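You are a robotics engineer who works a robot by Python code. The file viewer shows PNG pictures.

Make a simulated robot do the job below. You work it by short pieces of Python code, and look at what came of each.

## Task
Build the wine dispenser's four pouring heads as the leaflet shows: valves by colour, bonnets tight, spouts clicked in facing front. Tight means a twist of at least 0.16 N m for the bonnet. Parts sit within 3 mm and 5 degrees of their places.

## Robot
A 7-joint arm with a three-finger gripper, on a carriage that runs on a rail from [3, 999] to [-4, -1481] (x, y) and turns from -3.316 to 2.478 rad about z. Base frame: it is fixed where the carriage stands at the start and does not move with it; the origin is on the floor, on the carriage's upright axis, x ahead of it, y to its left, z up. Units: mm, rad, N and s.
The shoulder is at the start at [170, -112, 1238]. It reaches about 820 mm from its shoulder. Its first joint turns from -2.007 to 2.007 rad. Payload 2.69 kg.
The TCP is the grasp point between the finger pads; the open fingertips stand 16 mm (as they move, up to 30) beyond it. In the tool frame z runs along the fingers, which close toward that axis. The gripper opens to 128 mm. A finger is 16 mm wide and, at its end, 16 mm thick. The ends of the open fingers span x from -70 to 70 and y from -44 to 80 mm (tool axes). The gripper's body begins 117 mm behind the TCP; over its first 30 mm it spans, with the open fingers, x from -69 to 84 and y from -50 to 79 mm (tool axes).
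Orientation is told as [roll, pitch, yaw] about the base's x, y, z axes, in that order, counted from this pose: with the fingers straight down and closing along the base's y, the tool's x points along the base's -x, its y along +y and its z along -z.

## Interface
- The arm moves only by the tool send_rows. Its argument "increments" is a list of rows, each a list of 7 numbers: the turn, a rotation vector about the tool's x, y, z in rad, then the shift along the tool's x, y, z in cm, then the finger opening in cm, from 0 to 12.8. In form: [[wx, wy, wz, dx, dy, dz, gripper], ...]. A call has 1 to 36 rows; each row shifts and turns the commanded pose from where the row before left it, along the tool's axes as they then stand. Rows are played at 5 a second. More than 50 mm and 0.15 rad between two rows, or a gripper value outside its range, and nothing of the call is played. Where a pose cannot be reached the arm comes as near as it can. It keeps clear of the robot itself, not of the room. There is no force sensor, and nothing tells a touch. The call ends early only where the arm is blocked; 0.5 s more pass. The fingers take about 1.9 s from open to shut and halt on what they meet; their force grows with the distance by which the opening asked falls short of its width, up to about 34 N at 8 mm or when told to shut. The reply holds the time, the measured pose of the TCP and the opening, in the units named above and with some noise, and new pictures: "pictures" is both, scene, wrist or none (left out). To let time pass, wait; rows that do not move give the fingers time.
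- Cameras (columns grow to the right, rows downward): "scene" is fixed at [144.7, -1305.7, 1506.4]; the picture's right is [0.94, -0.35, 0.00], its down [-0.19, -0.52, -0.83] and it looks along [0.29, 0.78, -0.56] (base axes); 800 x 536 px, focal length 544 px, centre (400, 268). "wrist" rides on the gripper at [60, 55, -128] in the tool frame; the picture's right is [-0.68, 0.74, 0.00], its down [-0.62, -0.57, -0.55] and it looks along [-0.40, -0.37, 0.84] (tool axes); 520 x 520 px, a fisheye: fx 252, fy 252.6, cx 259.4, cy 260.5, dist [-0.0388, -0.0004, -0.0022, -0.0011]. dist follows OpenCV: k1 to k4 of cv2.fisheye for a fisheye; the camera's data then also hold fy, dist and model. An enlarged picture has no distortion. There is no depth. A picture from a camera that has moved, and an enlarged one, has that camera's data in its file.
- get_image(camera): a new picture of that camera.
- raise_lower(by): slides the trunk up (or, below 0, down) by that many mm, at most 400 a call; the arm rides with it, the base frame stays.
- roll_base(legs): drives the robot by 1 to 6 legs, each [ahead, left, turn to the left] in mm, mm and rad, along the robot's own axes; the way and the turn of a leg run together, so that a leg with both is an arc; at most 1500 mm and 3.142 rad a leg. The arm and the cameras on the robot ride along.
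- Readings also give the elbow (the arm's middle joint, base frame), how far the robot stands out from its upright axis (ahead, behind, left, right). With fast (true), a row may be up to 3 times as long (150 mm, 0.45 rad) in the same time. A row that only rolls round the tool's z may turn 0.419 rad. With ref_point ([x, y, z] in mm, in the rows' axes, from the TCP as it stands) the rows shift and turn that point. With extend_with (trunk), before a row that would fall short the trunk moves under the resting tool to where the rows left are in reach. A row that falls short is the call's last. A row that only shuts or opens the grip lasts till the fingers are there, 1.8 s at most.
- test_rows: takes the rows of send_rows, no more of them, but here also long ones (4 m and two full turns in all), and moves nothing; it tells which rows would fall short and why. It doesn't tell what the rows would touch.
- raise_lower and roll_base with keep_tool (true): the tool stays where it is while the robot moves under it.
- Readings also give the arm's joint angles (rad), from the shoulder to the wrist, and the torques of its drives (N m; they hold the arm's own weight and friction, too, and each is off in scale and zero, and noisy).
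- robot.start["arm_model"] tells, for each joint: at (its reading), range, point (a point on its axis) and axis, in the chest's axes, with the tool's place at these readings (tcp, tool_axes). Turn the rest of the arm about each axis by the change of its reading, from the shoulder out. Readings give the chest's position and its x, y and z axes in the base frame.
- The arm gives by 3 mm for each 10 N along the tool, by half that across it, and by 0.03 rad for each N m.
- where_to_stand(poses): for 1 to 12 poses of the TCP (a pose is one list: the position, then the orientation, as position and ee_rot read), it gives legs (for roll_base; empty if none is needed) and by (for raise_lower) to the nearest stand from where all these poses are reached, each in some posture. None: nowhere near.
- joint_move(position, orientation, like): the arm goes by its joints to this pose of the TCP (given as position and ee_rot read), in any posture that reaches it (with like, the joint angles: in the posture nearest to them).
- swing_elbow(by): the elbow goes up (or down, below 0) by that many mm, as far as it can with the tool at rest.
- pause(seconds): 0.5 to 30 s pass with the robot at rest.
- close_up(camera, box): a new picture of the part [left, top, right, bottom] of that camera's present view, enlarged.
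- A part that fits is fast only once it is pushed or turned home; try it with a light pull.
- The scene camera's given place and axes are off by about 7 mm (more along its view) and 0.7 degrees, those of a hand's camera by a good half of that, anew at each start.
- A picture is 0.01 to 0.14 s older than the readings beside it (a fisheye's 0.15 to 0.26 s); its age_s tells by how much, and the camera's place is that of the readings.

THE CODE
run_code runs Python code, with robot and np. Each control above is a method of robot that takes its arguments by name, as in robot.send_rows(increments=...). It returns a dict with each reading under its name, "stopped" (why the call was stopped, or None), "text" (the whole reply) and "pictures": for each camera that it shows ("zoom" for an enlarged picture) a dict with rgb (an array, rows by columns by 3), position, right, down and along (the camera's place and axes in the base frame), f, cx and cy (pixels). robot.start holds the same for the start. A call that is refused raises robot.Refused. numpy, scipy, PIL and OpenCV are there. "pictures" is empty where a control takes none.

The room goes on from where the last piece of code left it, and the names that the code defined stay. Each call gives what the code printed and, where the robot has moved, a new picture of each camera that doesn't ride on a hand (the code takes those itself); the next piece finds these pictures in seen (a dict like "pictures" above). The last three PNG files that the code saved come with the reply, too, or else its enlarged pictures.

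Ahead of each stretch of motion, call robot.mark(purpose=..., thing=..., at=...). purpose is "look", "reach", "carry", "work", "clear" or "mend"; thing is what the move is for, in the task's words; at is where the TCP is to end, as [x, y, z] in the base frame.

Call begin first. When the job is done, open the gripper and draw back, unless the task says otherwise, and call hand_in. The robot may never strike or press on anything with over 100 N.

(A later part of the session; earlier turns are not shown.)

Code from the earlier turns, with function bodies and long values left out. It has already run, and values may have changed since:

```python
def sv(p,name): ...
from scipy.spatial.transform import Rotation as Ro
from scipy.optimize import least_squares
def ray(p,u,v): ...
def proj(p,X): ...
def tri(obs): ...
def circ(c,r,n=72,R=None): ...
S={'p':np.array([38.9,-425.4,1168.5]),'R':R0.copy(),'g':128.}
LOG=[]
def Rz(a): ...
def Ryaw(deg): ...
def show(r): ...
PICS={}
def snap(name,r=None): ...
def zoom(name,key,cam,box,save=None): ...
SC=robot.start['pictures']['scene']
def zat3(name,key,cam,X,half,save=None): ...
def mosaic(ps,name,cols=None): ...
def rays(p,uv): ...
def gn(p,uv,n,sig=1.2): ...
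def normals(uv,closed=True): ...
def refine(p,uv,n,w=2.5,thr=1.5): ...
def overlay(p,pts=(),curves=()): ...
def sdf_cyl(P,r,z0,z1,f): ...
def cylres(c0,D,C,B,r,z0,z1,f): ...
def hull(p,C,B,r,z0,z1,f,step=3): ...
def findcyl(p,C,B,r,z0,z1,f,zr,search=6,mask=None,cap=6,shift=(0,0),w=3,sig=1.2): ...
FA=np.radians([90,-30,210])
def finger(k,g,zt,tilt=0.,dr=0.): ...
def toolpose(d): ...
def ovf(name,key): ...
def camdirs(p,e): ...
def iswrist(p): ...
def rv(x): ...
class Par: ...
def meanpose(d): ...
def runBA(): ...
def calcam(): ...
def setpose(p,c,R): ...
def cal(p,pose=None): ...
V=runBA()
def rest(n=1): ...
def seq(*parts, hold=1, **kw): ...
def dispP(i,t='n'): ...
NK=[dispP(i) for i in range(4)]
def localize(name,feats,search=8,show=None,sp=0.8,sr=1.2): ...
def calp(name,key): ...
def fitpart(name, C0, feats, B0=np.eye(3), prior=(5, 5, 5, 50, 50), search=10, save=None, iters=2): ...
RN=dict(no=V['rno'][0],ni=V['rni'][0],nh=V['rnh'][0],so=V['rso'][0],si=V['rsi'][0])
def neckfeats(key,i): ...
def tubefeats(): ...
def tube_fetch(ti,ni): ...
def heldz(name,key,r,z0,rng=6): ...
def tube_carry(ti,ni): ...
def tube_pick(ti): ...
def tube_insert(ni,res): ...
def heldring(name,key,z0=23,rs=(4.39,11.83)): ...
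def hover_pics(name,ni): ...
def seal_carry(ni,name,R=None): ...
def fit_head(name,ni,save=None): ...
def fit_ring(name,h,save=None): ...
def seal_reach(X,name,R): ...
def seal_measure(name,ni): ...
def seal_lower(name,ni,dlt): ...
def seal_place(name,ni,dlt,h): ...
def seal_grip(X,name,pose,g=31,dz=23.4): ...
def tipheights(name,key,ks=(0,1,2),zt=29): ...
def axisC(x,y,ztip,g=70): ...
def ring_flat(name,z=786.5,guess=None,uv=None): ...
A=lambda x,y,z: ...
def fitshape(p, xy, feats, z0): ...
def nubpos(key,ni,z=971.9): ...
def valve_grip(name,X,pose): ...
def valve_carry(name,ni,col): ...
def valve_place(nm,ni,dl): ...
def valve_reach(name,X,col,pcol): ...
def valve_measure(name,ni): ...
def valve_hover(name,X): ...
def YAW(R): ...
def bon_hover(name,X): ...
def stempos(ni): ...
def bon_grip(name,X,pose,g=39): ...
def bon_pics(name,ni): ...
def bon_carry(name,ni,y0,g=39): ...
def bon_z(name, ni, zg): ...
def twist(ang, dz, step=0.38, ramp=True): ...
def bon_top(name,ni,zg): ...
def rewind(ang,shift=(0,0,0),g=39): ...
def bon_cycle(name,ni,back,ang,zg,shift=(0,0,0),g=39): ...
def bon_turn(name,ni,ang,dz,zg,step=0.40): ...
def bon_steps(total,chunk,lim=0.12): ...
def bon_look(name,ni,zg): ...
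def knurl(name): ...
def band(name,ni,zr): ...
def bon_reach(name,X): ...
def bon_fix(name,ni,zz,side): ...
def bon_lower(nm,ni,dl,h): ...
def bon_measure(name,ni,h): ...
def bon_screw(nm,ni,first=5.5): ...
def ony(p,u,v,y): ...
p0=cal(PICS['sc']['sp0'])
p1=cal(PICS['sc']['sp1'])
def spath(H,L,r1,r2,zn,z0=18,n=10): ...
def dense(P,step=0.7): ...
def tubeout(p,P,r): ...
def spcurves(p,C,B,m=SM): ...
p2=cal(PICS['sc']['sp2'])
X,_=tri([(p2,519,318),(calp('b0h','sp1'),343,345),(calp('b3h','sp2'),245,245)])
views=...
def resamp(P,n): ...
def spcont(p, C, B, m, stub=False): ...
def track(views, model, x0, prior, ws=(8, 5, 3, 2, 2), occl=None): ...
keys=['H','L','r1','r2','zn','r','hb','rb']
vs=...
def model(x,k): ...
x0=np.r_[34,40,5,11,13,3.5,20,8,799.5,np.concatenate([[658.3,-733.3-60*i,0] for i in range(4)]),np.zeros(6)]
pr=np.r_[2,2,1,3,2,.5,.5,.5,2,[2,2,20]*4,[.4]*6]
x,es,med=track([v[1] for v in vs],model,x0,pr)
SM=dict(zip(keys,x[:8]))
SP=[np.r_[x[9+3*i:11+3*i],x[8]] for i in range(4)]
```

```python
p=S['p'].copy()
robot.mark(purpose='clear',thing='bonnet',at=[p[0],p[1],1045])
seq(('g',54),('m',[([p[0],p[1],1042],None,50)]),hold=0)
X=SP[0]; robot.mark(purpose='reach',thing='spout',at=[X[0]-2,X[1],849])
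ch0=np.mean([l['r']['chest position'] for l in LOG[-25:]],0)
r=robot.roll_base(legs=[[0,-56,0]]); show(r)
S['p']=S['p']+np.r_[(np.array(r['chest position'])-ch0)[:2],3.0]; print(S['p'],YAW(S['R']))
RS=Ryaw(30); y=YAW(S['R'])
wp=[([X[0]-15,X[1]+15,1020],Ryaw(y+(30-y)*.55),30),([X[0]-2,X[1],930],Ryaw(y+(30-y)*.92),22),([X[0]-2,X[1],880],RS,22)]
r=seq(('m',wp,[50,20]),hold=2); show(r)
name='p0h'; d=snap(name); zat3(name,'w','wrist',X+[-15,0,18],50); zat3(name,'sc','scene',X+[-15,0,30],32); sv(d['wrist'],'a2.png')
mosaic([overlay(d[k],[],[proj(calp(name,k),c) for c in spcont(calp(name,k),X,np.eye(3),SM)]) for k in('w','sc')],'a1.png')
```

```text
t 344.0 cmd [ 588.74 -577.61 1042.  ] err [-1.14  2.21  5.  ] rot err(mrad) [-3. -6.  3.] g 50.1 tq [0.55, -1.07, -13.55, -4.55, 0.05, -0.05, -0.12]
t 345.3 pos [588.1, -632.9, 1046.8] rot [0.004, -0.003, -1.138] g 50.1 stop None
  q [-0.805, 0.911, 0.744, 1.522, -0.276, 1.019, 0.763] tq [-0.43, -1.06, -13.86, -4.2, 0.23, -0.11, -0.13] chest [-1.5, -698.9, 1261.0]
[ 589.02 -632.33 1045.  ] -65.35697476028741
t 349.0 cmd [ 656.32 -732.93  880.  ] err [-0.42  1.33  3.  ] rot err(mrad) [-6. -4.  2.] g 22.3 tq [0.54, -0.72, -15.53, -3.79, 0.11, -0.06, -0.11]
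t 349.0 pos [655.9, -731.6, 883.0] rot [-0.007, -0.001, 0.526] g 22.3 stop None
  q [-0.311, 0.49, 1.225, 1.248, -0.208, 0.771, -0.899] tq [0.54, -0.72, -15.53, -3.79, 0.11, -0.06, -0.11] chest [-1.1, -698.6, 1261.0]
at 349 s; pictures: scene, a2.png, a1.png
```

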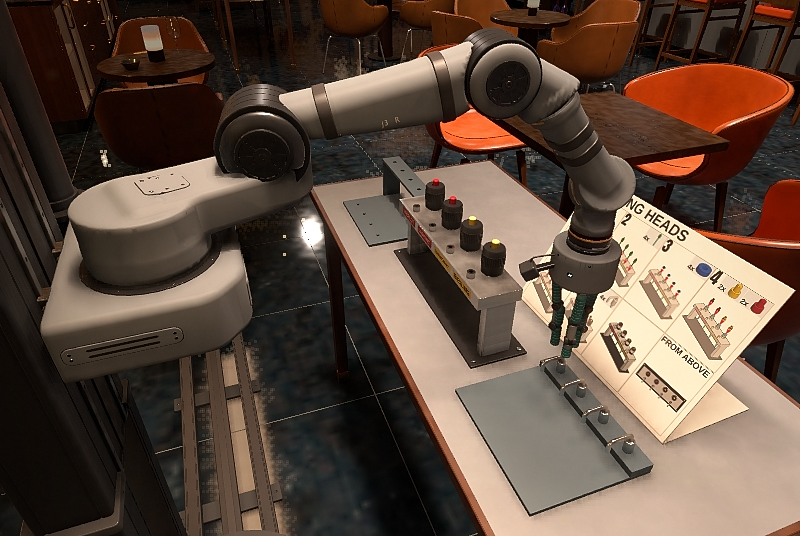

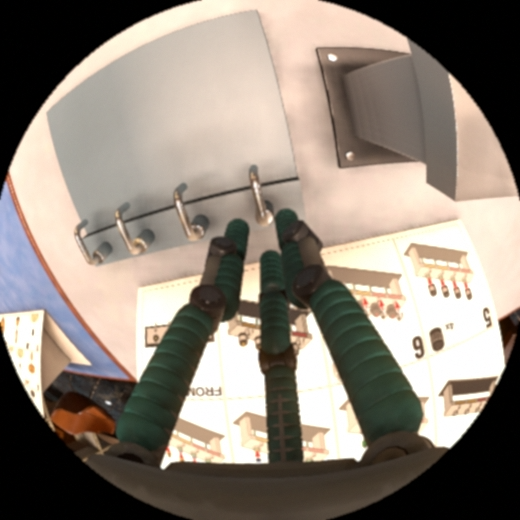

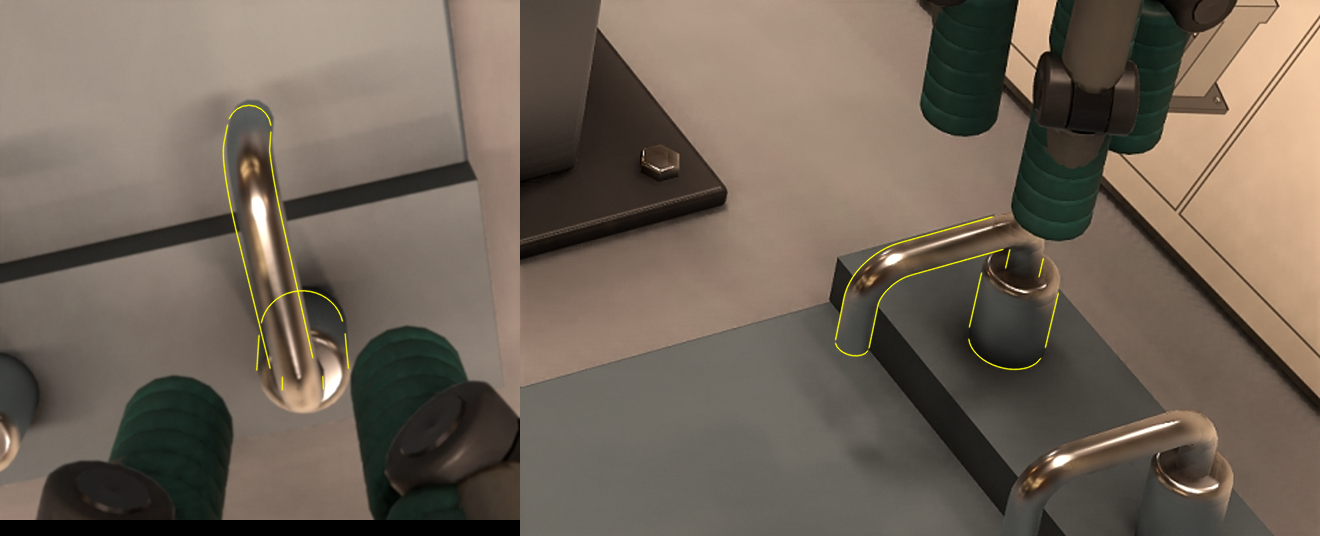

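```python
def segdist(c,P,A,B):
    # distance between the sight segments c->P and the segment A-B
    t=np.linspace(0,1,25); Q=A+(B-A)*t[:,None]; D=P-c; L=np.linalg.norm(D,axis=1); D=D/L[:,None]
    s=np.clip((Q-c)@D.T,0,L-1); X=c+s[...,None]*D[None]; return np.linalg.norm(X-Q[:,None],axis=2).min(0)
def fing_occl(p,P3,pose,g):
    P_,R_=pose; c=p['position']; o=np.zeros(len(P3),bool)
    for k in range(3):
        e=R_@np.array([np.cos(FA[k]),np.sin(FA[k]),0]); z=R_[:,2]; b=P_+e*(g/2+8)
        o|=segdist(c,P3,b+z*24,b-z*50)<9.3
        o|=segdist(c,P3,b+e*7-z*4,b+e*7-z*50)<13.5
    return o
def fingcont(p,pose,g,zt=29.8,ks=(0,1,2)):
    P_,R_=pose; c=p['position']; out=[]
    for k in ks:
        C,B=finger(k,g,zt); C=P_+R_@C; B=R_@B; cl=B.T@(c-C); a0=np.arctan2(cl[1],cl[0]); el=np.arctan2(-cl[2],np.hypot(cl[0],cl[1]))
        a=a0+np.linspace(-1.3,1.3,14); f=2.7
        ph=np.arctan(np.cos(a-a0)/np.tan(el))
        out.append(np.stack([(7.86-f+f*np.cos(ph))*np.cos(a),(7.86-f+f*np.cos(ph))*np.sin(a),-f+f*np.sin(ph)],1)@B.T+C)
        for s_ in (1,-1): out.append(np.stack([np.full(5,7.86*np.cos(a0+s_*np.pi/2)),np.full(5,7.86*np.sin(a0+s_*np.pi/2)),np.linspace(-12,-3.5,5)],1)@B.T+C)
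    return out
def sp_localize(name,i):
    d=PICS[name]; P0,R0_=meanpose(d); X=SP[i]; pw=cal(d['w'],(P0,R0_)); ps=cal(d['sc'])
    def model(x,k):
        dR=rv(x[3:6]/1000)
        if k==0: return [(c-(P0+x[:3]))@dR+P0 for c in spcont(pw,X,Rz(-.002),SM)]
        return fingcont(ps,(P0+x[:3],dR@R0_),d['g'],ks=(0,1))
    x,es,med=track([pw,ps],model,np.zeros(6),np.r_[[1.]*3,[1.2]*3],ws=(9,6,3,2),occl=lambda p,P3,k,x:fing_occl(p,P3,(P0,R0_),d['g']) if k==0 else np.zeros(len(P3),bool))
    d['pose']=(P0+x[:3],rv(x[3:6]/1000)@R0_); print('loc',x,med,[len(e) for e in es],'pose-cmd',d['pose'][0]-d['cmd'][0],(Ro.from_matrix(d['pose'][1]@d['cmd'][1].T).as_rotvec()*1000).round(1))
    mosaic([overlay(p,[e],[proj(p,c) for c in model(x,k)]) for k,(p,e) in enumerate(zip([pw,ps],es))],'a1.png'); return d['pose']
pose=sp_localize('p0h',0)
```

```text
loc [ 0.67 -0.6   0.12  1.86 -1.9   1.25] 0.058888576896179004 [143, 48] pose-cmd [0.07 0.3  3.41] [-3.8 -5.5  3.9]
at 349 s; pictures: a1.png
```

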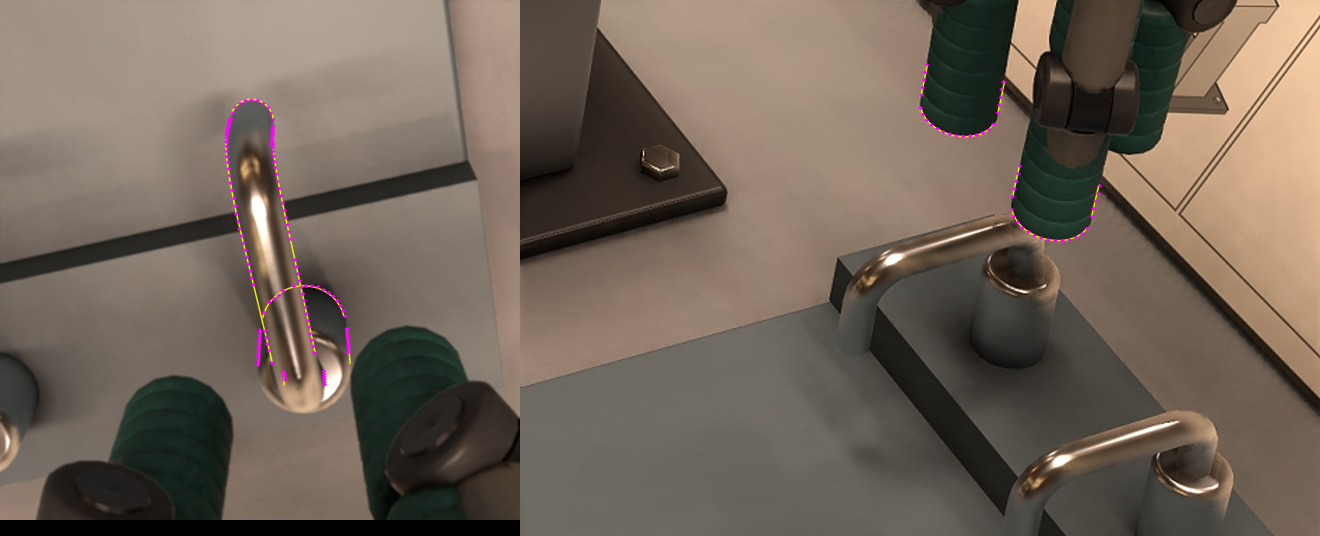

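```python
for p,i in ((cal(PICS['sc']['sp1']),1),(cal(PICS['sc']['sp3']),3),(calp('p0h','w'),0)):
    o=[]
    for hb in np.arange(18,23.1,.5):
        uv,z=hull(p,SP[i],np.eye(3),8,0,hb,1.5,1); m=z>hb-1.4; o.append(round(float(gn(p,uv[m],normals(uv)[m]).mean()),1))
    print(dict(zip(np.arange(18,23.1,.5).tolist(),o)))
```

```text
{18.0: 3.2, 18.5: 3.7, 19.0: 4.2, 19.5: 5.0, 20.0: 7.9, 20.5: 6.2, 21.0: 5.1, 21.5: 4.4, 22.0: 4.8, 22.5: 3.7, 23.0: 3.3}
{18.0: 3.2, 18.5: 2.9, 19.0: 3.4, 19.5: 3.7, 20.0: 3.7, 20.5: 4.6, 21.0: 5.5, 21.5: 5.5, 22.0: 4.3, 22.5: 3.1, 23.0: 3.6}
{18.0: 10.1, 18.5: 11.0, 19.0: 10.5, 19.5: 9.3, 20.0: 8.6, 20.5: 7.0, 21.0: 6.0, 21.5: 9.8, 22.0: 13.1, 22.5: 10.0, 23.0: 5.0}
at 349 s; pictures: none, as the robot has not moved
```

```python
GS=2.5
def sp_grip(name,i,pose):
    X=SP[i]; off=pose[0]-S['p']; t=X+[-2.1,0,51.2]-off-(pose[1]@[0,0,22.])*[1,1,0]; assert np.linalg.norm(off[:2])<4
    seq(('m',[(t+[0,0,16],None,21,14),(t,None,19,10)],4),('w',1),('g',GS),hold=2)
    d=snap(name); zoom(name,'w','wrist',[205,150,325,270]); zat3(name,'sc','scene',X+[-15,0,30],32)
    mosaic([d['w'],d['sc']],'a2.png'); return d
d=sp_grip('p0g',0,pose)
def sp_held(name,x0,stub=False,ws=(8,5,3,2),save='a1.png',keys=('w','sc')):
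    # spout pose in the tool frame (x0: offset of the body's bottom, turn), with the hand's pose free within its noise
    d=PICS[name]; P0,R0_=d.get('pose') or meanpose(d); views=[cal(d[k],(P0,R0_)) for k in keys]; Bt=RS.T
    def poses(x):
        dR=rv(x[9:12]/1000); P_=P0+x[6:9]; R_=dR@R0_
        return P_,R_,dR,P_+R_@x[:3],R_@Bt@rv(x[3:6]/1000)
    def model(x,k):
        P_,R_,dR,C,B=poses(x)
        if iswrist(views[k]): return spcont(views[k],P0+R0_@x[:3],R0_@Bt@rv(x[3:6]/1000),SM)
        return spcont(views[k],C,B,SM,stub)+fingcont(views[k],(P_,R_),d['g'],29.6,ks=(1,))
    def occ(p,P3,k,x):
        o=fing_occl(p,P3,(P0,R0_),d['g'])
        if not iswrist(p): o[-24:]=False
        return o
    sp_=0.25 if 'pose' in d else 0.8
    x,es,med=track(views,model,np.r_[x0,np.zeros(6)],np.r_[1.5,1.5,1.5,40,40,40,[sp_]*3,[1.]*3],ws=ws,occl=occ)
    P_,R_,dR,C,B=poses(x); print('in hand',x[:6],'hand',x[6:],'res',round(med,3),[len(e) for e in es],'| spout',C,'turn(mrad)',(Ro.from_matrix(B).as_rotvec()*1000).round(0))
    mosaic([overlay(p,[e],[proj(p,c) for c in model(x,k)]) for k,(p,e) in enumerate(zip(views,es))],save)
    return x[:6],C,B
SM.update(hb=21,ls=11,rs=3.8)
HX0=np.r_[RS.T@[2.1,0,-51.2],0,0,0]
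hx,C,B=sp_held('p0g',HX0)
```

```text
t 351.5 cmd [ 656.03 -733.14  846.89] err [0.67 0.44 3.61] rot err(mrad) [-6. -4.  3.] g 9.0 tq [-0.75, -0.34, -13.92, -1.53, 0.2, 0.52, -0.07]
in hand [-1.1  -0.71 51.85  0.72 19.35  8.51] hand [0. 0. 0. 0. 0. 0.] res 0.062 [89, 112] | spout [ 658.1  -732.91  799.17] turn(mrad) [-4. 15. 13.]
at 352 s; pictures: scene, a2.png, a1.png
```

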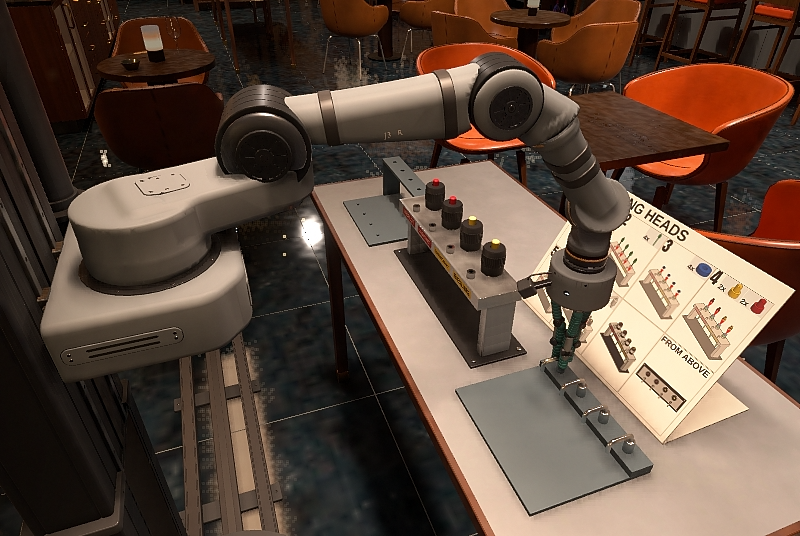

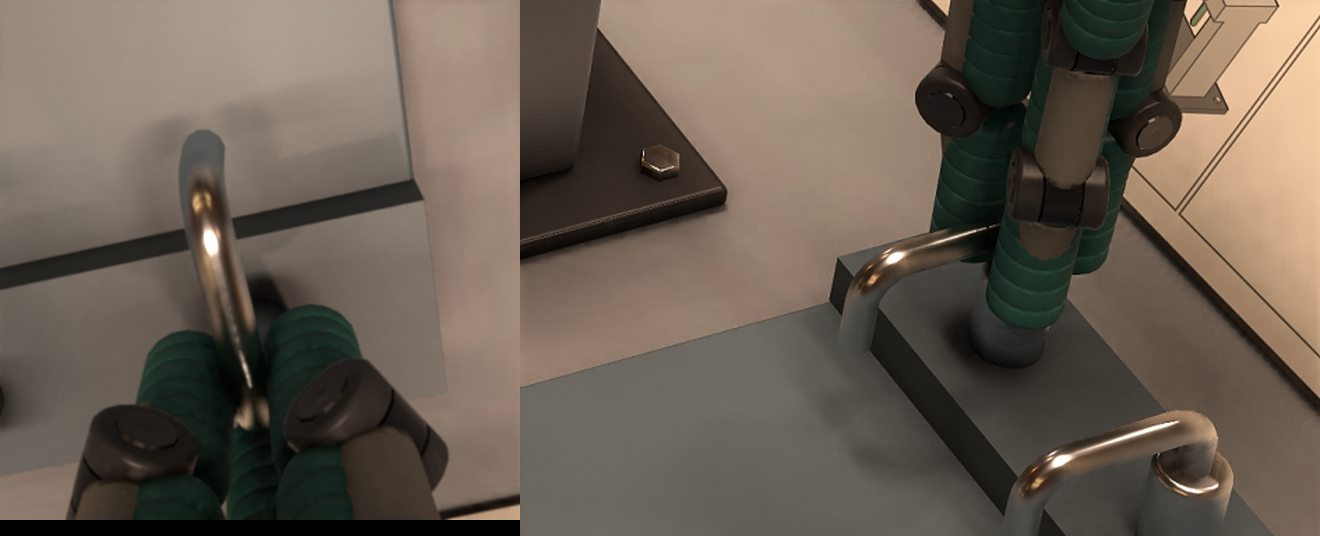

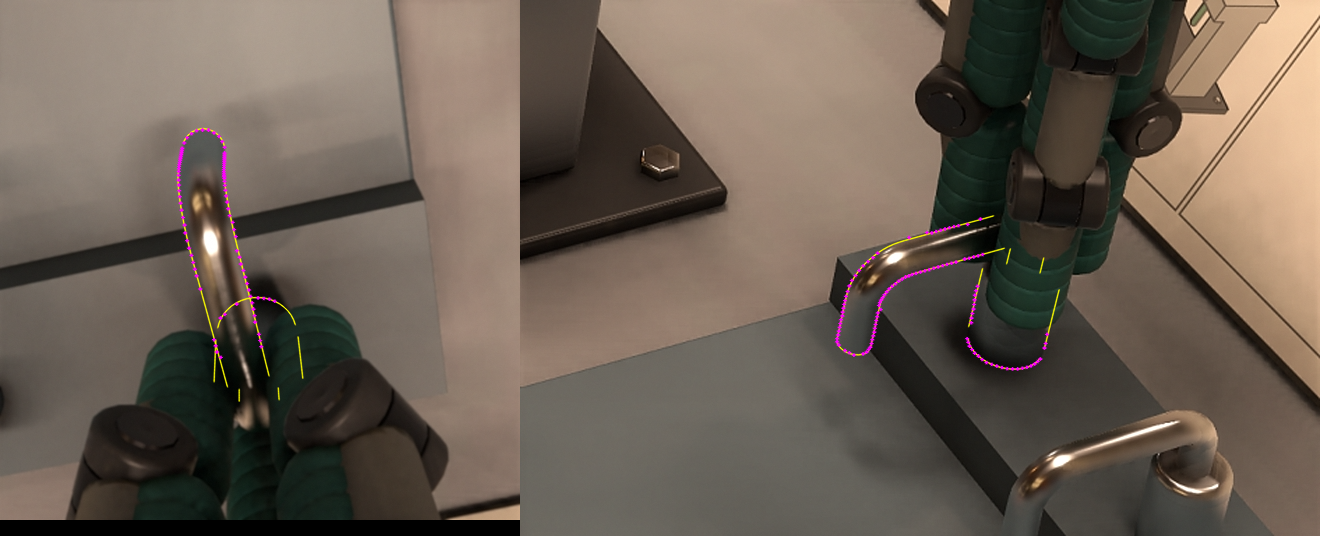

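```python
def iswrist(p): return np.linalg.norm(p['position']-SC['position'])>60
SK=[dispP(i,'s') for i in range(4)]; print(SK)
robot.mark(purpose='carry',thing='spout',at=[SK[0][0]-2,SK[0][1],992])
p=S['p'].copy()
seq(('m',[(p+[0,0,14],None,GS,8),(p+[0,0,40],None,GS,20)],2),hold=2)
name='p0l'; d=snap(name); zoom(name,'w','wrist',[205,150,325,270]); zat3(name,'sc','scene',SP[0]+[-15,0,52],28)
hx,C,B=sp_held(name,hx,stub=True); mosaic([d['w'],d['sc']],'a2.png')
```

```text
[array([ 546.31, -306.96,  941.01]), array([ 546.14, -397.13,  941.01]), array([ 545.96, -487.29,  941.01]), array([ 545.78, -577.45,  941.01])]
t 353.0 cmd [ 656.03 -733.14  886.89] err [-1.33  1.94  1.71] rot err(mrad) [-5.  1.  3.] g 9.0 tq [0.61, -0.95, -15.82, -3.95, 0.01, -0.01, -0.05]
in hand [-0.95 -0.63 52.3   4.86 16.3   4.68] hand [1.46 0.27 0.89 0.06 0.35 0.04] res 0.072 [85, 159] | spout [ 657.1  -731.52  837.47] turn(mrad) [ 1. 17.  9.]
at 353 s; pictures: scene, a1.png, a2.png
```

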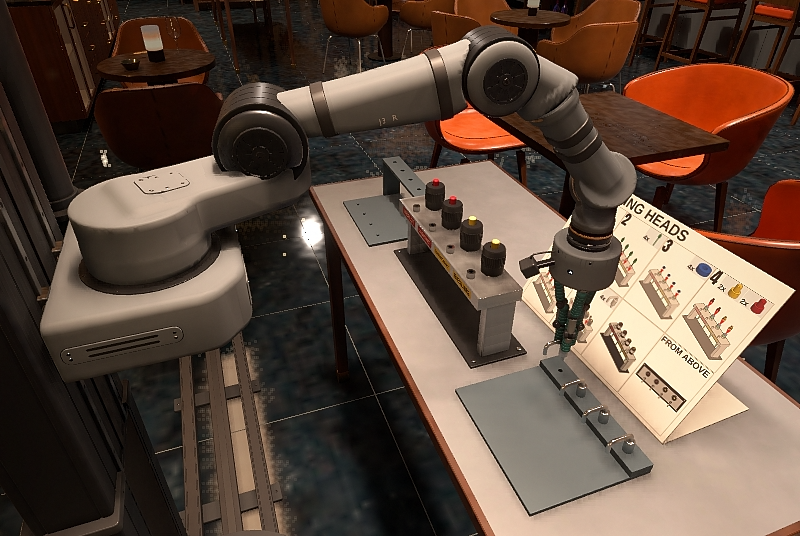

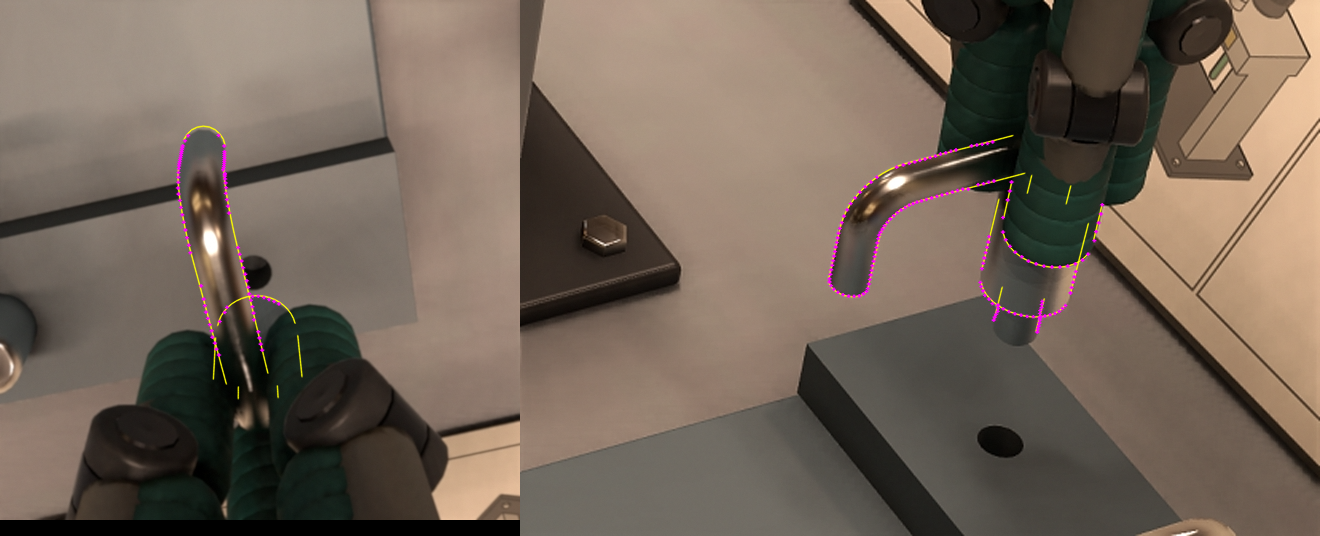

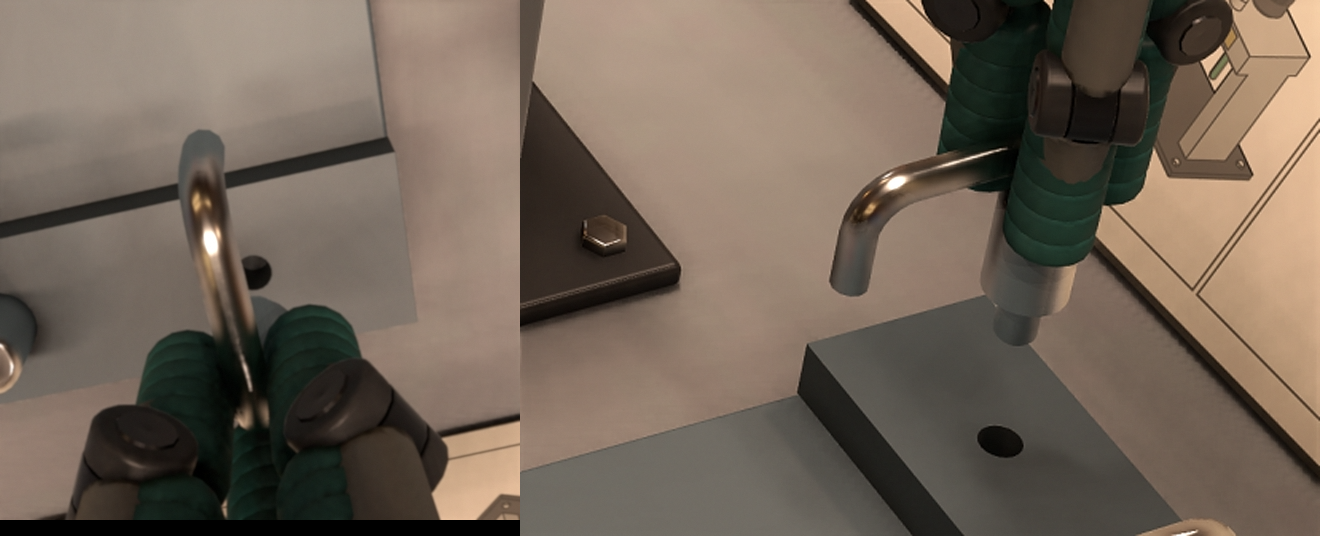

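```python
p=calp('p0l','sc'); P_,R_=meanpose(PICS['p0l'])
e,_=findcyl(p,C,B,3.9,-12,0,1.,(-13,-6),search=6); D=rays(p,e)
s=least_squares(lambda x:cylres(p['position'],D,C+x[2]*p['right'],B,x[0],-x[1],0,1.),[3.9,12,0],loss='cauchy',f_scale=.1); print('stub r,len',s.x)
SM.update(ls=float(s.x[1]),rs=float(s.x[0]))
BD=Rz(V['disp'][3]/1000)
def sp_toolfor(hx,Ct):
    R=BD@rv(hx[3:]/1000).T@RS
    return np.array(Ct)-R@hx[:3],R
def sp_hoverpics(name,ni):
    d=snap(name); K=SK[ni]; zoom(name,'w','wrist',[205,150,325,270]); zat3(name,'sc','scene',K+[-10,0,22],26); feats=[]
    for j in (ni-1,ni+1):
        if 0<=j<4 and j not in DONE:
            zat3(name,'k%d'%j,'wrist',SK[j],22); feats+=[('k%d'%j,SK[j],RN['si']),('k%d'%j,SK[j],RN['so'])]
    return d,feats
DONE=set()
def sp_carry(name,ni,hx):
    p=S['p'].copy(); t,R=sp_toolfor(hx,SK[ni]+[-0.7,0,25]); t=t-[0,1,2.5]
    wp=[([p[0],p[1],925],None,GS),([548,max(min(-690,t[1]-100),p[1]+30),1042],None,GS),([t[0]-3,t[1]-25,1040],R,GS),(t,R,GS,25)]
    seq(('m',wp,[25,45,12]),hold=2); return sp_hoverpics(name,ni)
d,feats=sp_carry('p0p',0,hx); pose=localize('p0p',feats,search=12)
sv(d['wrist'],'a2.png')
hx,C,B=sp_held('p0p',hx,stub=True); print('bottom - socket',C-SK[0],'tip - socket',C-B[:,2]*SM['ls']-SK[0])
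```

```text
stub r,len [ 3.88 11.17  0.15]
t 356.9 cmd [ 543.63 -307.63 1015.79] err [-1.53  2.23 -2.19] rot err(mrad) [-2. -2.  9.] g 9.0 tq [-0.36, 0.0, -16.01, -4.39, 0.18, -0.2, -0.14]
loc: shift [-0.19 -0.29 -0.27] rot [ 0.01  0.05 -0.04] rms 0.042 [81, 89] pose-cmd [-1.65  2.15 -2.47] [-1.7 -1.6  9.5]
in hand [-1.42  0.52 53.24 40.05  0.09 11.84] hand [ 0.31  0.02  1.91  0.06 -0.06  0.21] res 0.07 [81, 117] | spout [ 544.21 -304.63  962.01] turn(mrad) [ 34. -18.  15.]
bottom - socket [-2.11  2.33 21.  ] tip - socket [-1.91  2.7   9.84]
at 357 s; pictures: scene, a2.png, a1.png
```

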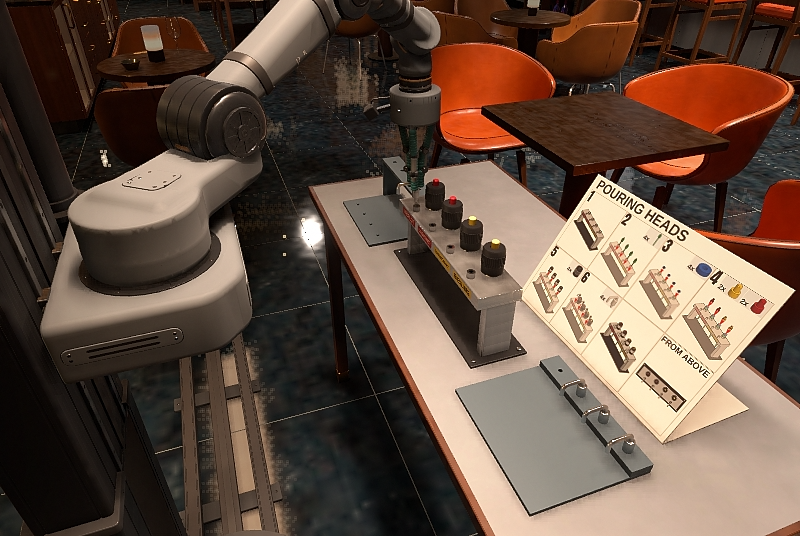

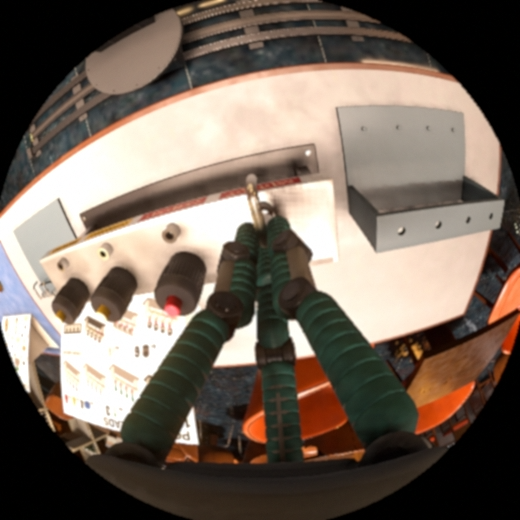

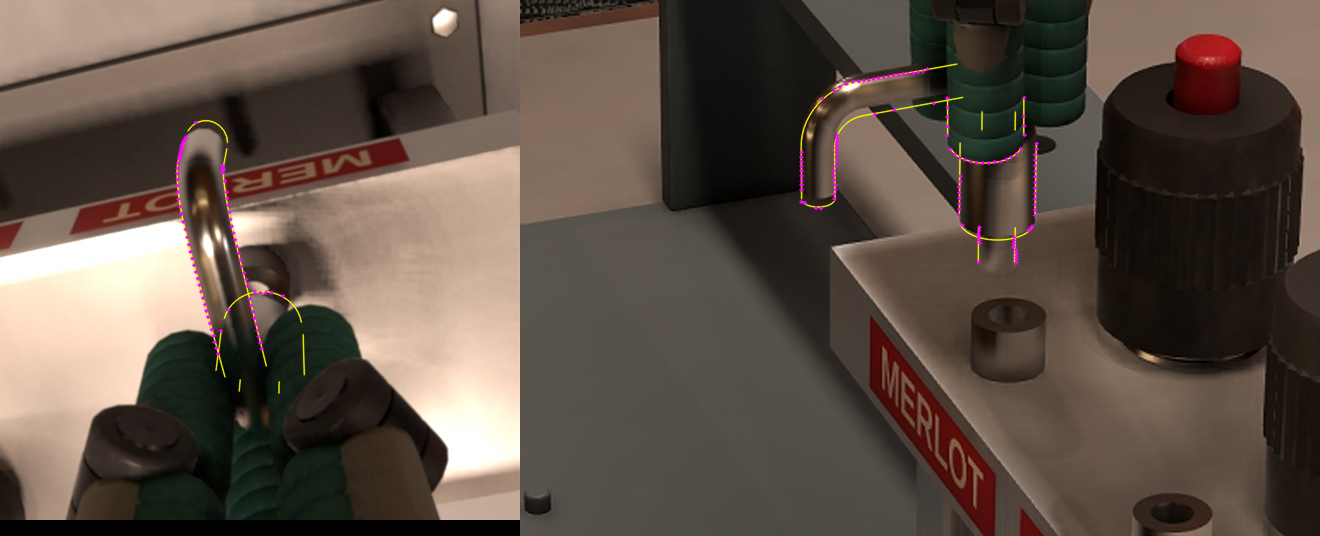

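```python
BT=933.8+50.6
def sp_marks(name,ni):
    L=[]
    for j in range(4):
        if j!=ni and j not in DONE and abs(j-ni)<=2:
            k='k%d'%j; zat3(name,k,'wrist',SK[j],22 if abs(j-ni)==1 else 15); L+=[(k,SK[j],RN['si']),(k,SK[j],RN['so'])]
        if abs(j-ni)==1:
            k='b%d'%j; zat3(name,k,'wrist',np.r_[NK[j][:2],BT],35); L+=[(k,np.r_[NK[j][:2],BT],19.0)]
    return L
def sp_measure(name,ni,hx,hsig=(.2,5),save='a1.png',marks=None):
    d=PICS[name]; P0,R0_=meanpose(d); L=marks or sp_marks(name,ni); keys=list(dict.fromkeys([l[0] for l in L])); Bt=RS.T
    def poses(x):
        dR=rv(x[9:12]/1000); P_=P0+x[6:9]; R_=dR@R0_
        return P_,R_,dR,P_+R_@x[:3],R_@Bt@rv(x[3:6]/1000)
    x=np.r_[hx,np.zeros(6)]; x00=x.copy(); pr=np.r_[[hsig[0]]*3,[hsig[1]]*3,[.9]*3,[1.]*3]
    for stage in (0,1):
        ks=keys+['sc']+(['w'] if stage else []); views=[cal(d[k],(P0,R0_)) for k in ks]
        def model(dx,k):
            x_=x00+dx; P_,R_,dR,C,B=poses(x_); key=ks[k]
            if key=='w': return spcont(views[k],P0+R0_@x_[:3],R0_@Bt@rv(x_[3:6]/1000),SM)
            if key=='sc': return (spcont(views[k],C,B,SM,True) if stage else [])+fingcont(views[k],(P_,R_),d['g'],29.6,ks=(1,))
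            return [(circ(l[1],l[2],40)-P_)@dR+P0 for l in L if l[0]==key]
        def occ(p,P3,k,dx):
            P_,R_,dR,C,B=poses(x00+dx)
            o=fing_occl(p,P3,(P0,R0_) if ks[k]!='sc' else (P_,R_),d['g'])
            if ks[k]=='sc': o[-24:]=False
            return o
        dx,es,med=track2(views,model,x-x00,pr,(10,7,4,2.5) if stage==0 else (3,2,1.5),occ); x=x00+dx
        P_,R_,dR,C,B=poses(x); print(' stage',stage,'hand',x[6:],'in hand',x[:6],'res',round(med,3),[len(e) for e in es],'tip-socket',C-B[:,2]*SM['ls']-SK[ni])
    d['pose']=(P_,R_); print('bottom - socket',C-SK[ni],'turn(mrad)',(Ro.from_matrix(B@BD.T).as_rotvec()*1000).round(0),'pose-cmd',P_-d['cmd'][0])
    ims=[overlay(p,[e],[proj(p,c) for c in model(dx,k)]) for k,(p,e) in enumerate(zip(views,es))]
    if save: mosaic(ims[-2:]+ims[:-2],save,3)
    return x[:6],C,B
def track2(views,model,x,prior,ws,occl):
    x=np.array(x,float)
    for w_ in ws:
        ob=[]
        for k,p in enumerate(views):
            cs=model(x,k); uv=[proj(p,c) for c in cs]; nn=np.vstack([normals(u,False) for u in uv]); uv=np.vstack(uv); P3=np.vstack(cs)
            e,ok=refine(p,uv,nn,w_,thr=0.8); ok&=~occl(p,P3,k,x)
            ob.append((e,nn,ok,np.linalg.norm(P3-p['position'],axis=1)/p['f']))
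        def fn(x):
            o=[(((proj(p,np.vstack(model(x,k)))-e)*nn).sum(1)*sc)[ok]/0.25 for k,(p,(e,nn,ok,sc)) in enumerate(zip(views,ob))]
            r=np.concatenate(o); fs=max(w_/3,0.7)
            return np.r_[np.sign(r)*fs*np.sqrt(np.log1p((r/fs)**2)),x/prior]
        s=least_squares(fn,x,x_scale=prior); x=s.x
    return x,[o[0][o[2]] for o in ob],0.25*np.median(np.abs(s.fun[:-len(x)]))
hx0=np.array([-1.0,-0.66,52.1,3,17,6.])
hx,C,B=sp_measure('p0p',0,hx0)
```

```text
stage 0 hand [ 0.02 -0.23 -0.41 -1.1   0.99 -1.08] in hand [-1.   -0.66 52.1   3.   17.    6.  ] res 0.034 [76, 30, 80, 15] tip-socket [-2.05  1.04  8.93]
 stage 1 hand [-0.29 -0.12 -0.13 -0.5   0.3  -0.04] in hand [-0.88 -0.62 52.09  2.28 16.68  7.95] res 0.044 [76, 30, 80, 91, 83] tip-socket [-2.43  1.16  9.22]
bottom - socket [-2.44  1.21 20.39] turn(mrad) [-5. -1. 13.] pose-cmd [-1.75  2.33 -2.33]
at 357 s; pictures: a1.png
```

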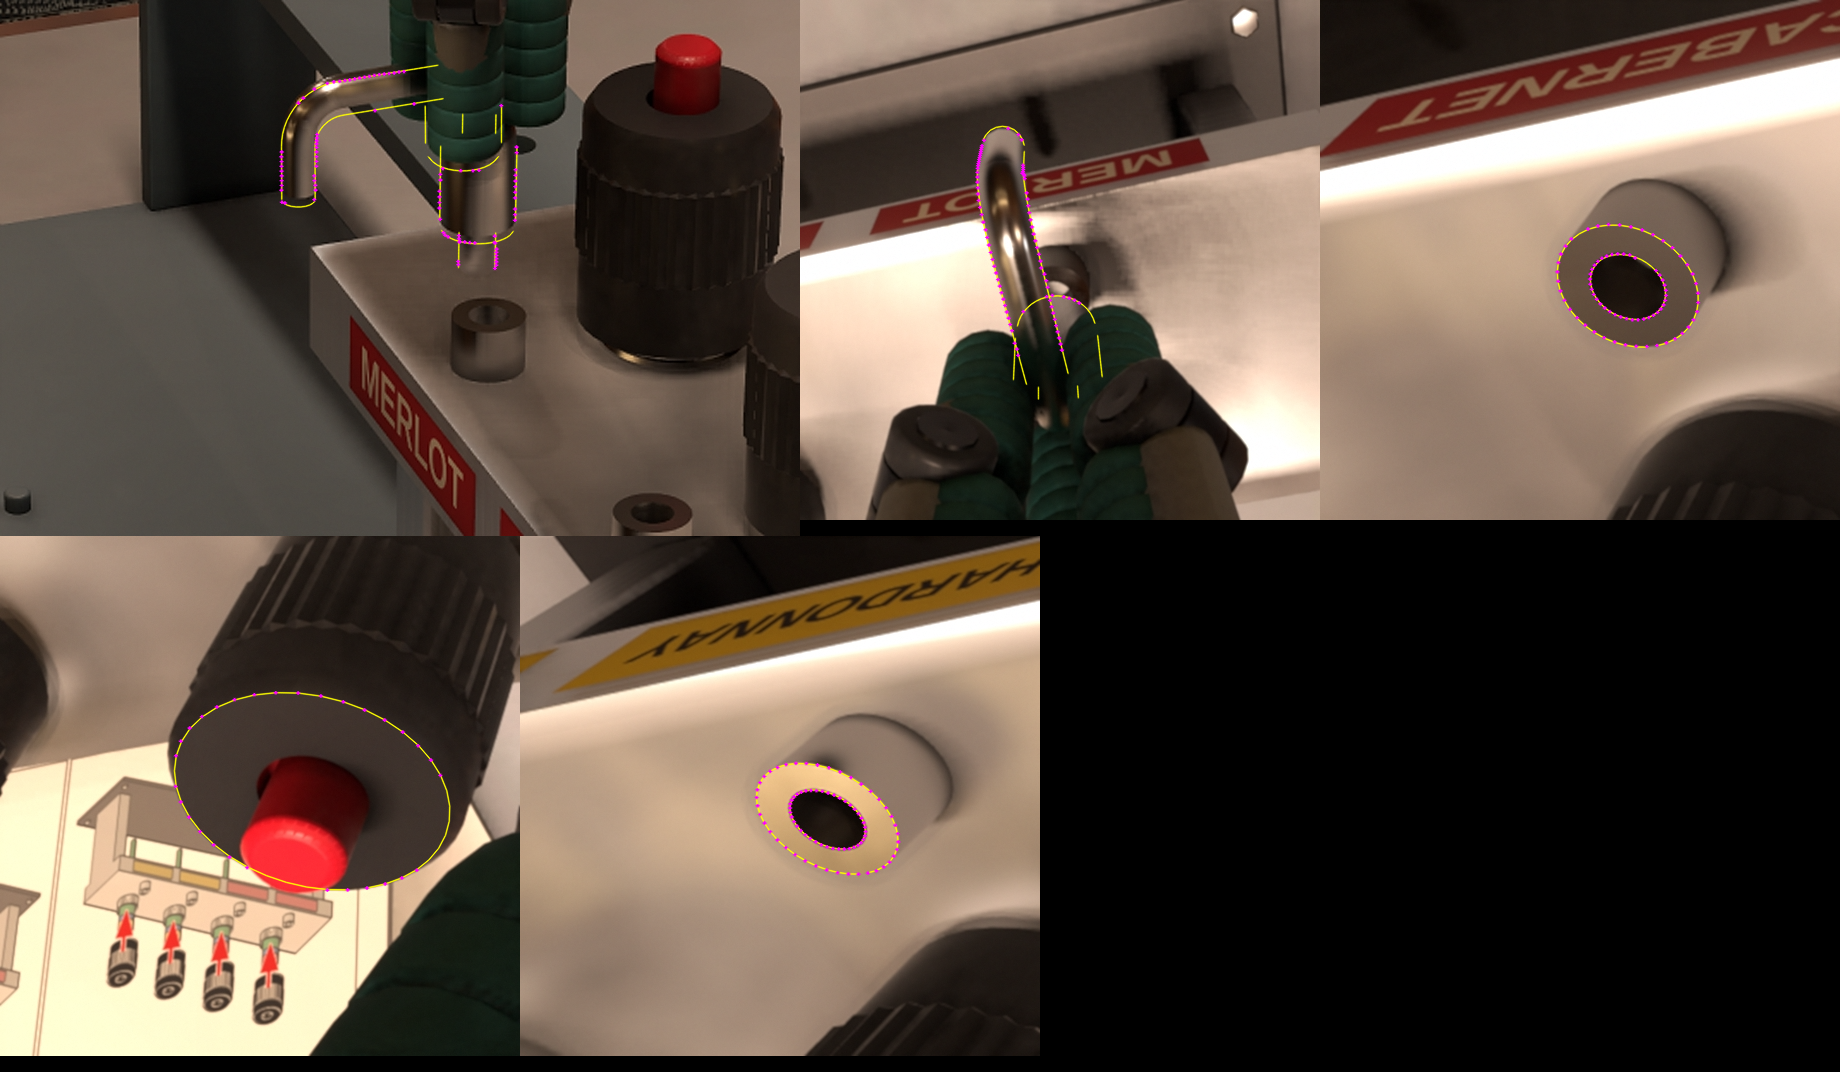

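```python
t=S['p']+[2.4,-1.4,-6.8]
robot.mark(purpose='carry',thing='spout for the Merlot head',at=[float(v) for v in t])
r=seq(('m',[(t,None,GS,12)],2),hold=2); show(LOG[-1]['r'])
sp_hoverpics('p0q',0); hx,C,B=sp_measure('p0q',0,hx)
```

```text
t 357.8 cmd [ 546.03 -309.03 1008.99] err [-1.23  3.03 -0.39] rot err(mrad) [-2. -2.  9.] g 9.0 tq [-0.11, -0.3, -16.17, -4.28, 0.12, -0.22, -0.05]
t 357.8 pos [544.8, -306.0, 1008.6] rot [-0.015, -0.013, 0.526] g 9.0 stop None
  q [-0.902, 0.291, 0.976, 1.197, -0.321, 1.121, -0.208] tq [-0.11, -0.3, -16.17, -4.28, 0.12, -0.22, -0.05] chest [-1.1, -699.0, 1261.1]
 stage 0 hand [ 0.18  0.46 -0.55  0.92 -0.05 -0.09] in hand [-0.88 -0.62 52.09  2.28 16.68  7.95] res 0.031 [76, 31, 80, 15] tip-socket [0.94 0.53 3.6 ]
 stage 1 hand [ 0.07  0.52 -0.37  1.41  0.07  0.36] in hand [-0.7  -0.33 51.88  6.62 17.02  6.04] res 0.04 [77, 31, 80, 105, 77] tip-socket [0.52 0.83 3.98]
bottom - socket [ 0.51  0.8  15.15] turn(mrad) [ 2. -1. 11.] pose-cmd [-0.9   3.02 -0.97]
at 358 s; pictures: scene, a1.png
```

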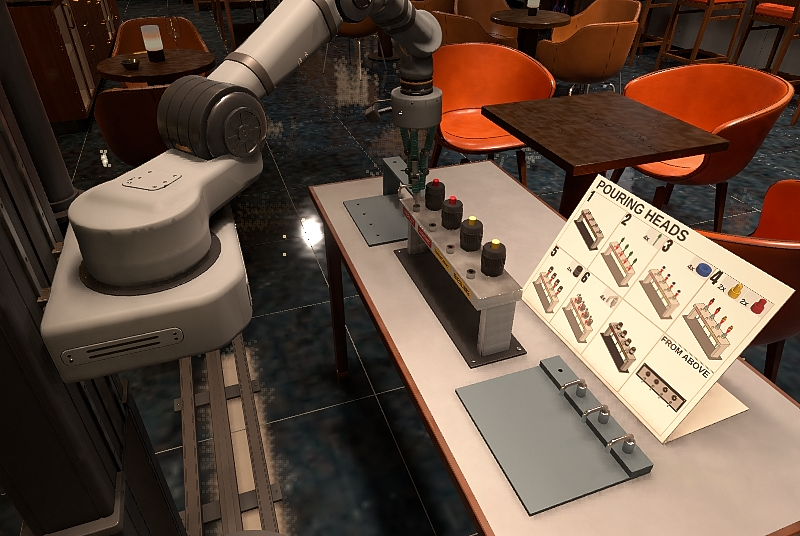

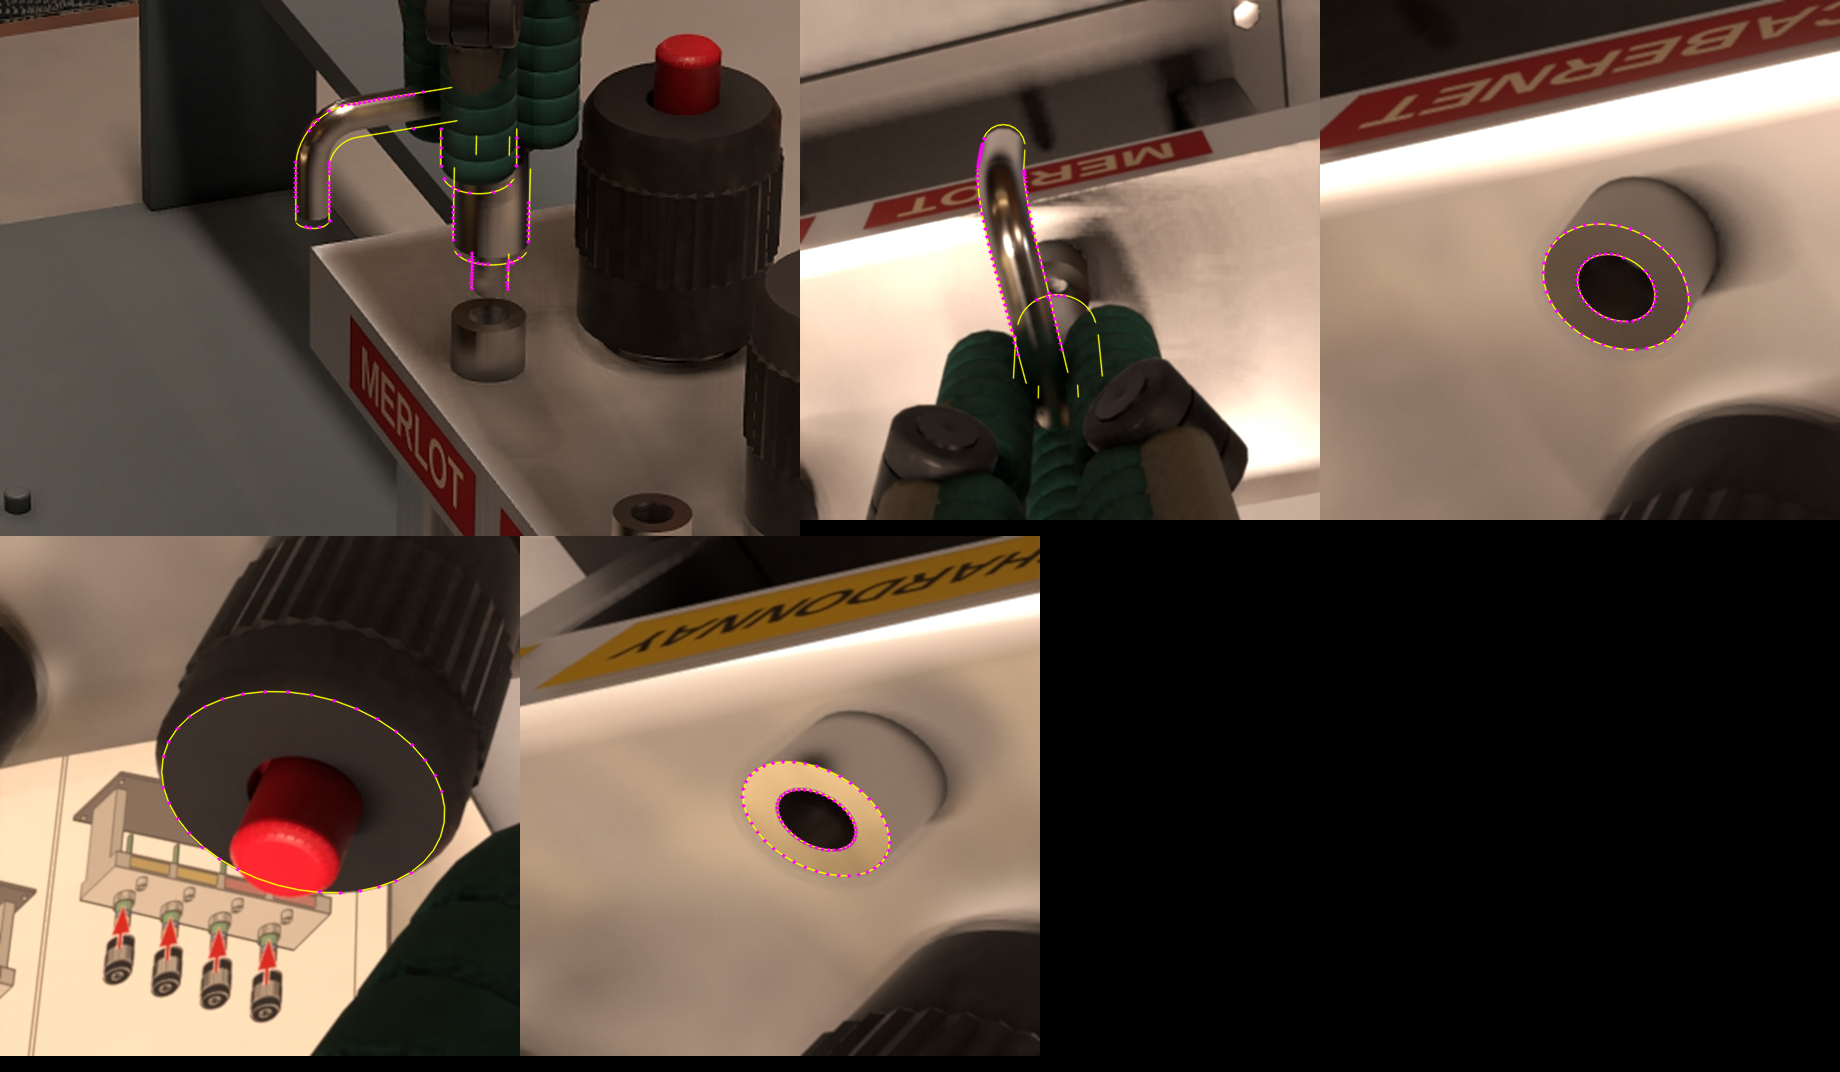

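```python
p=S['p'].copy(); t=p+[-0.5,-0.8,-9.5]
robot.mark(purpose='carry',thing='spout for the Merlot head',at=[float(v) for v in t])
r=seq(('m',[(p+[-0.5,-0.8,-2],None,GS,8),(t,None,GS,10)],1),hold=2); show(LOG[-1]['r'])
sp_hoverpics('p0r',0); hx1,C,B=sp_measure('p0r',0,hx)
```

```text
t 358.7 cmd [ 545.53 -309.83  999.49] err [-0.53  2.43  0.11] rot err(mrad) [-2. -2.  9.] g 9.0 tq [0.23, -0.52, -15.4, -4.56, 0.17, -0.11, -0.04]
t 358.7 pos [545.0, -307.4, 999.6] rot [-0.015, -0.013, 0.526] g 9.0 stop None
  q [-0.908, 0.298, 0.99, 1.211, -0.312, 1.087, -0.199] tq [0.23, -0.52, -15.4, -4.56, 0.17, -0.11, -0.04] chest [-1.1, -699.1, 1261.1]
 stage 0 hand [ 0.54  0.14 -0.47  0.53  0.09  0.69] in hand [-0.7  -0.33 51.88  6.62 17.02  6.04] res 0.03 [80, 31, 80, 15] tip-socket [-0.2  -0.26 -5.36]
 stage 1 hand [ 0.46  0.2  -0.33  0.89 -0.06  0.87] in hand [-0.72 -0.47 51.7   4.14 15.82  5.22] res 0.035 [80, 31, 80, 93, 75] tip-socket [-0.17 -0.32 -5.03]
bottom - socket [-0.2  -0.31  6.14] turn(mrad) [-1. -2. 10.] pose-cmd [-1.21  2.84 -0.66]
at 359 s; pictures: scene, a1.png
```

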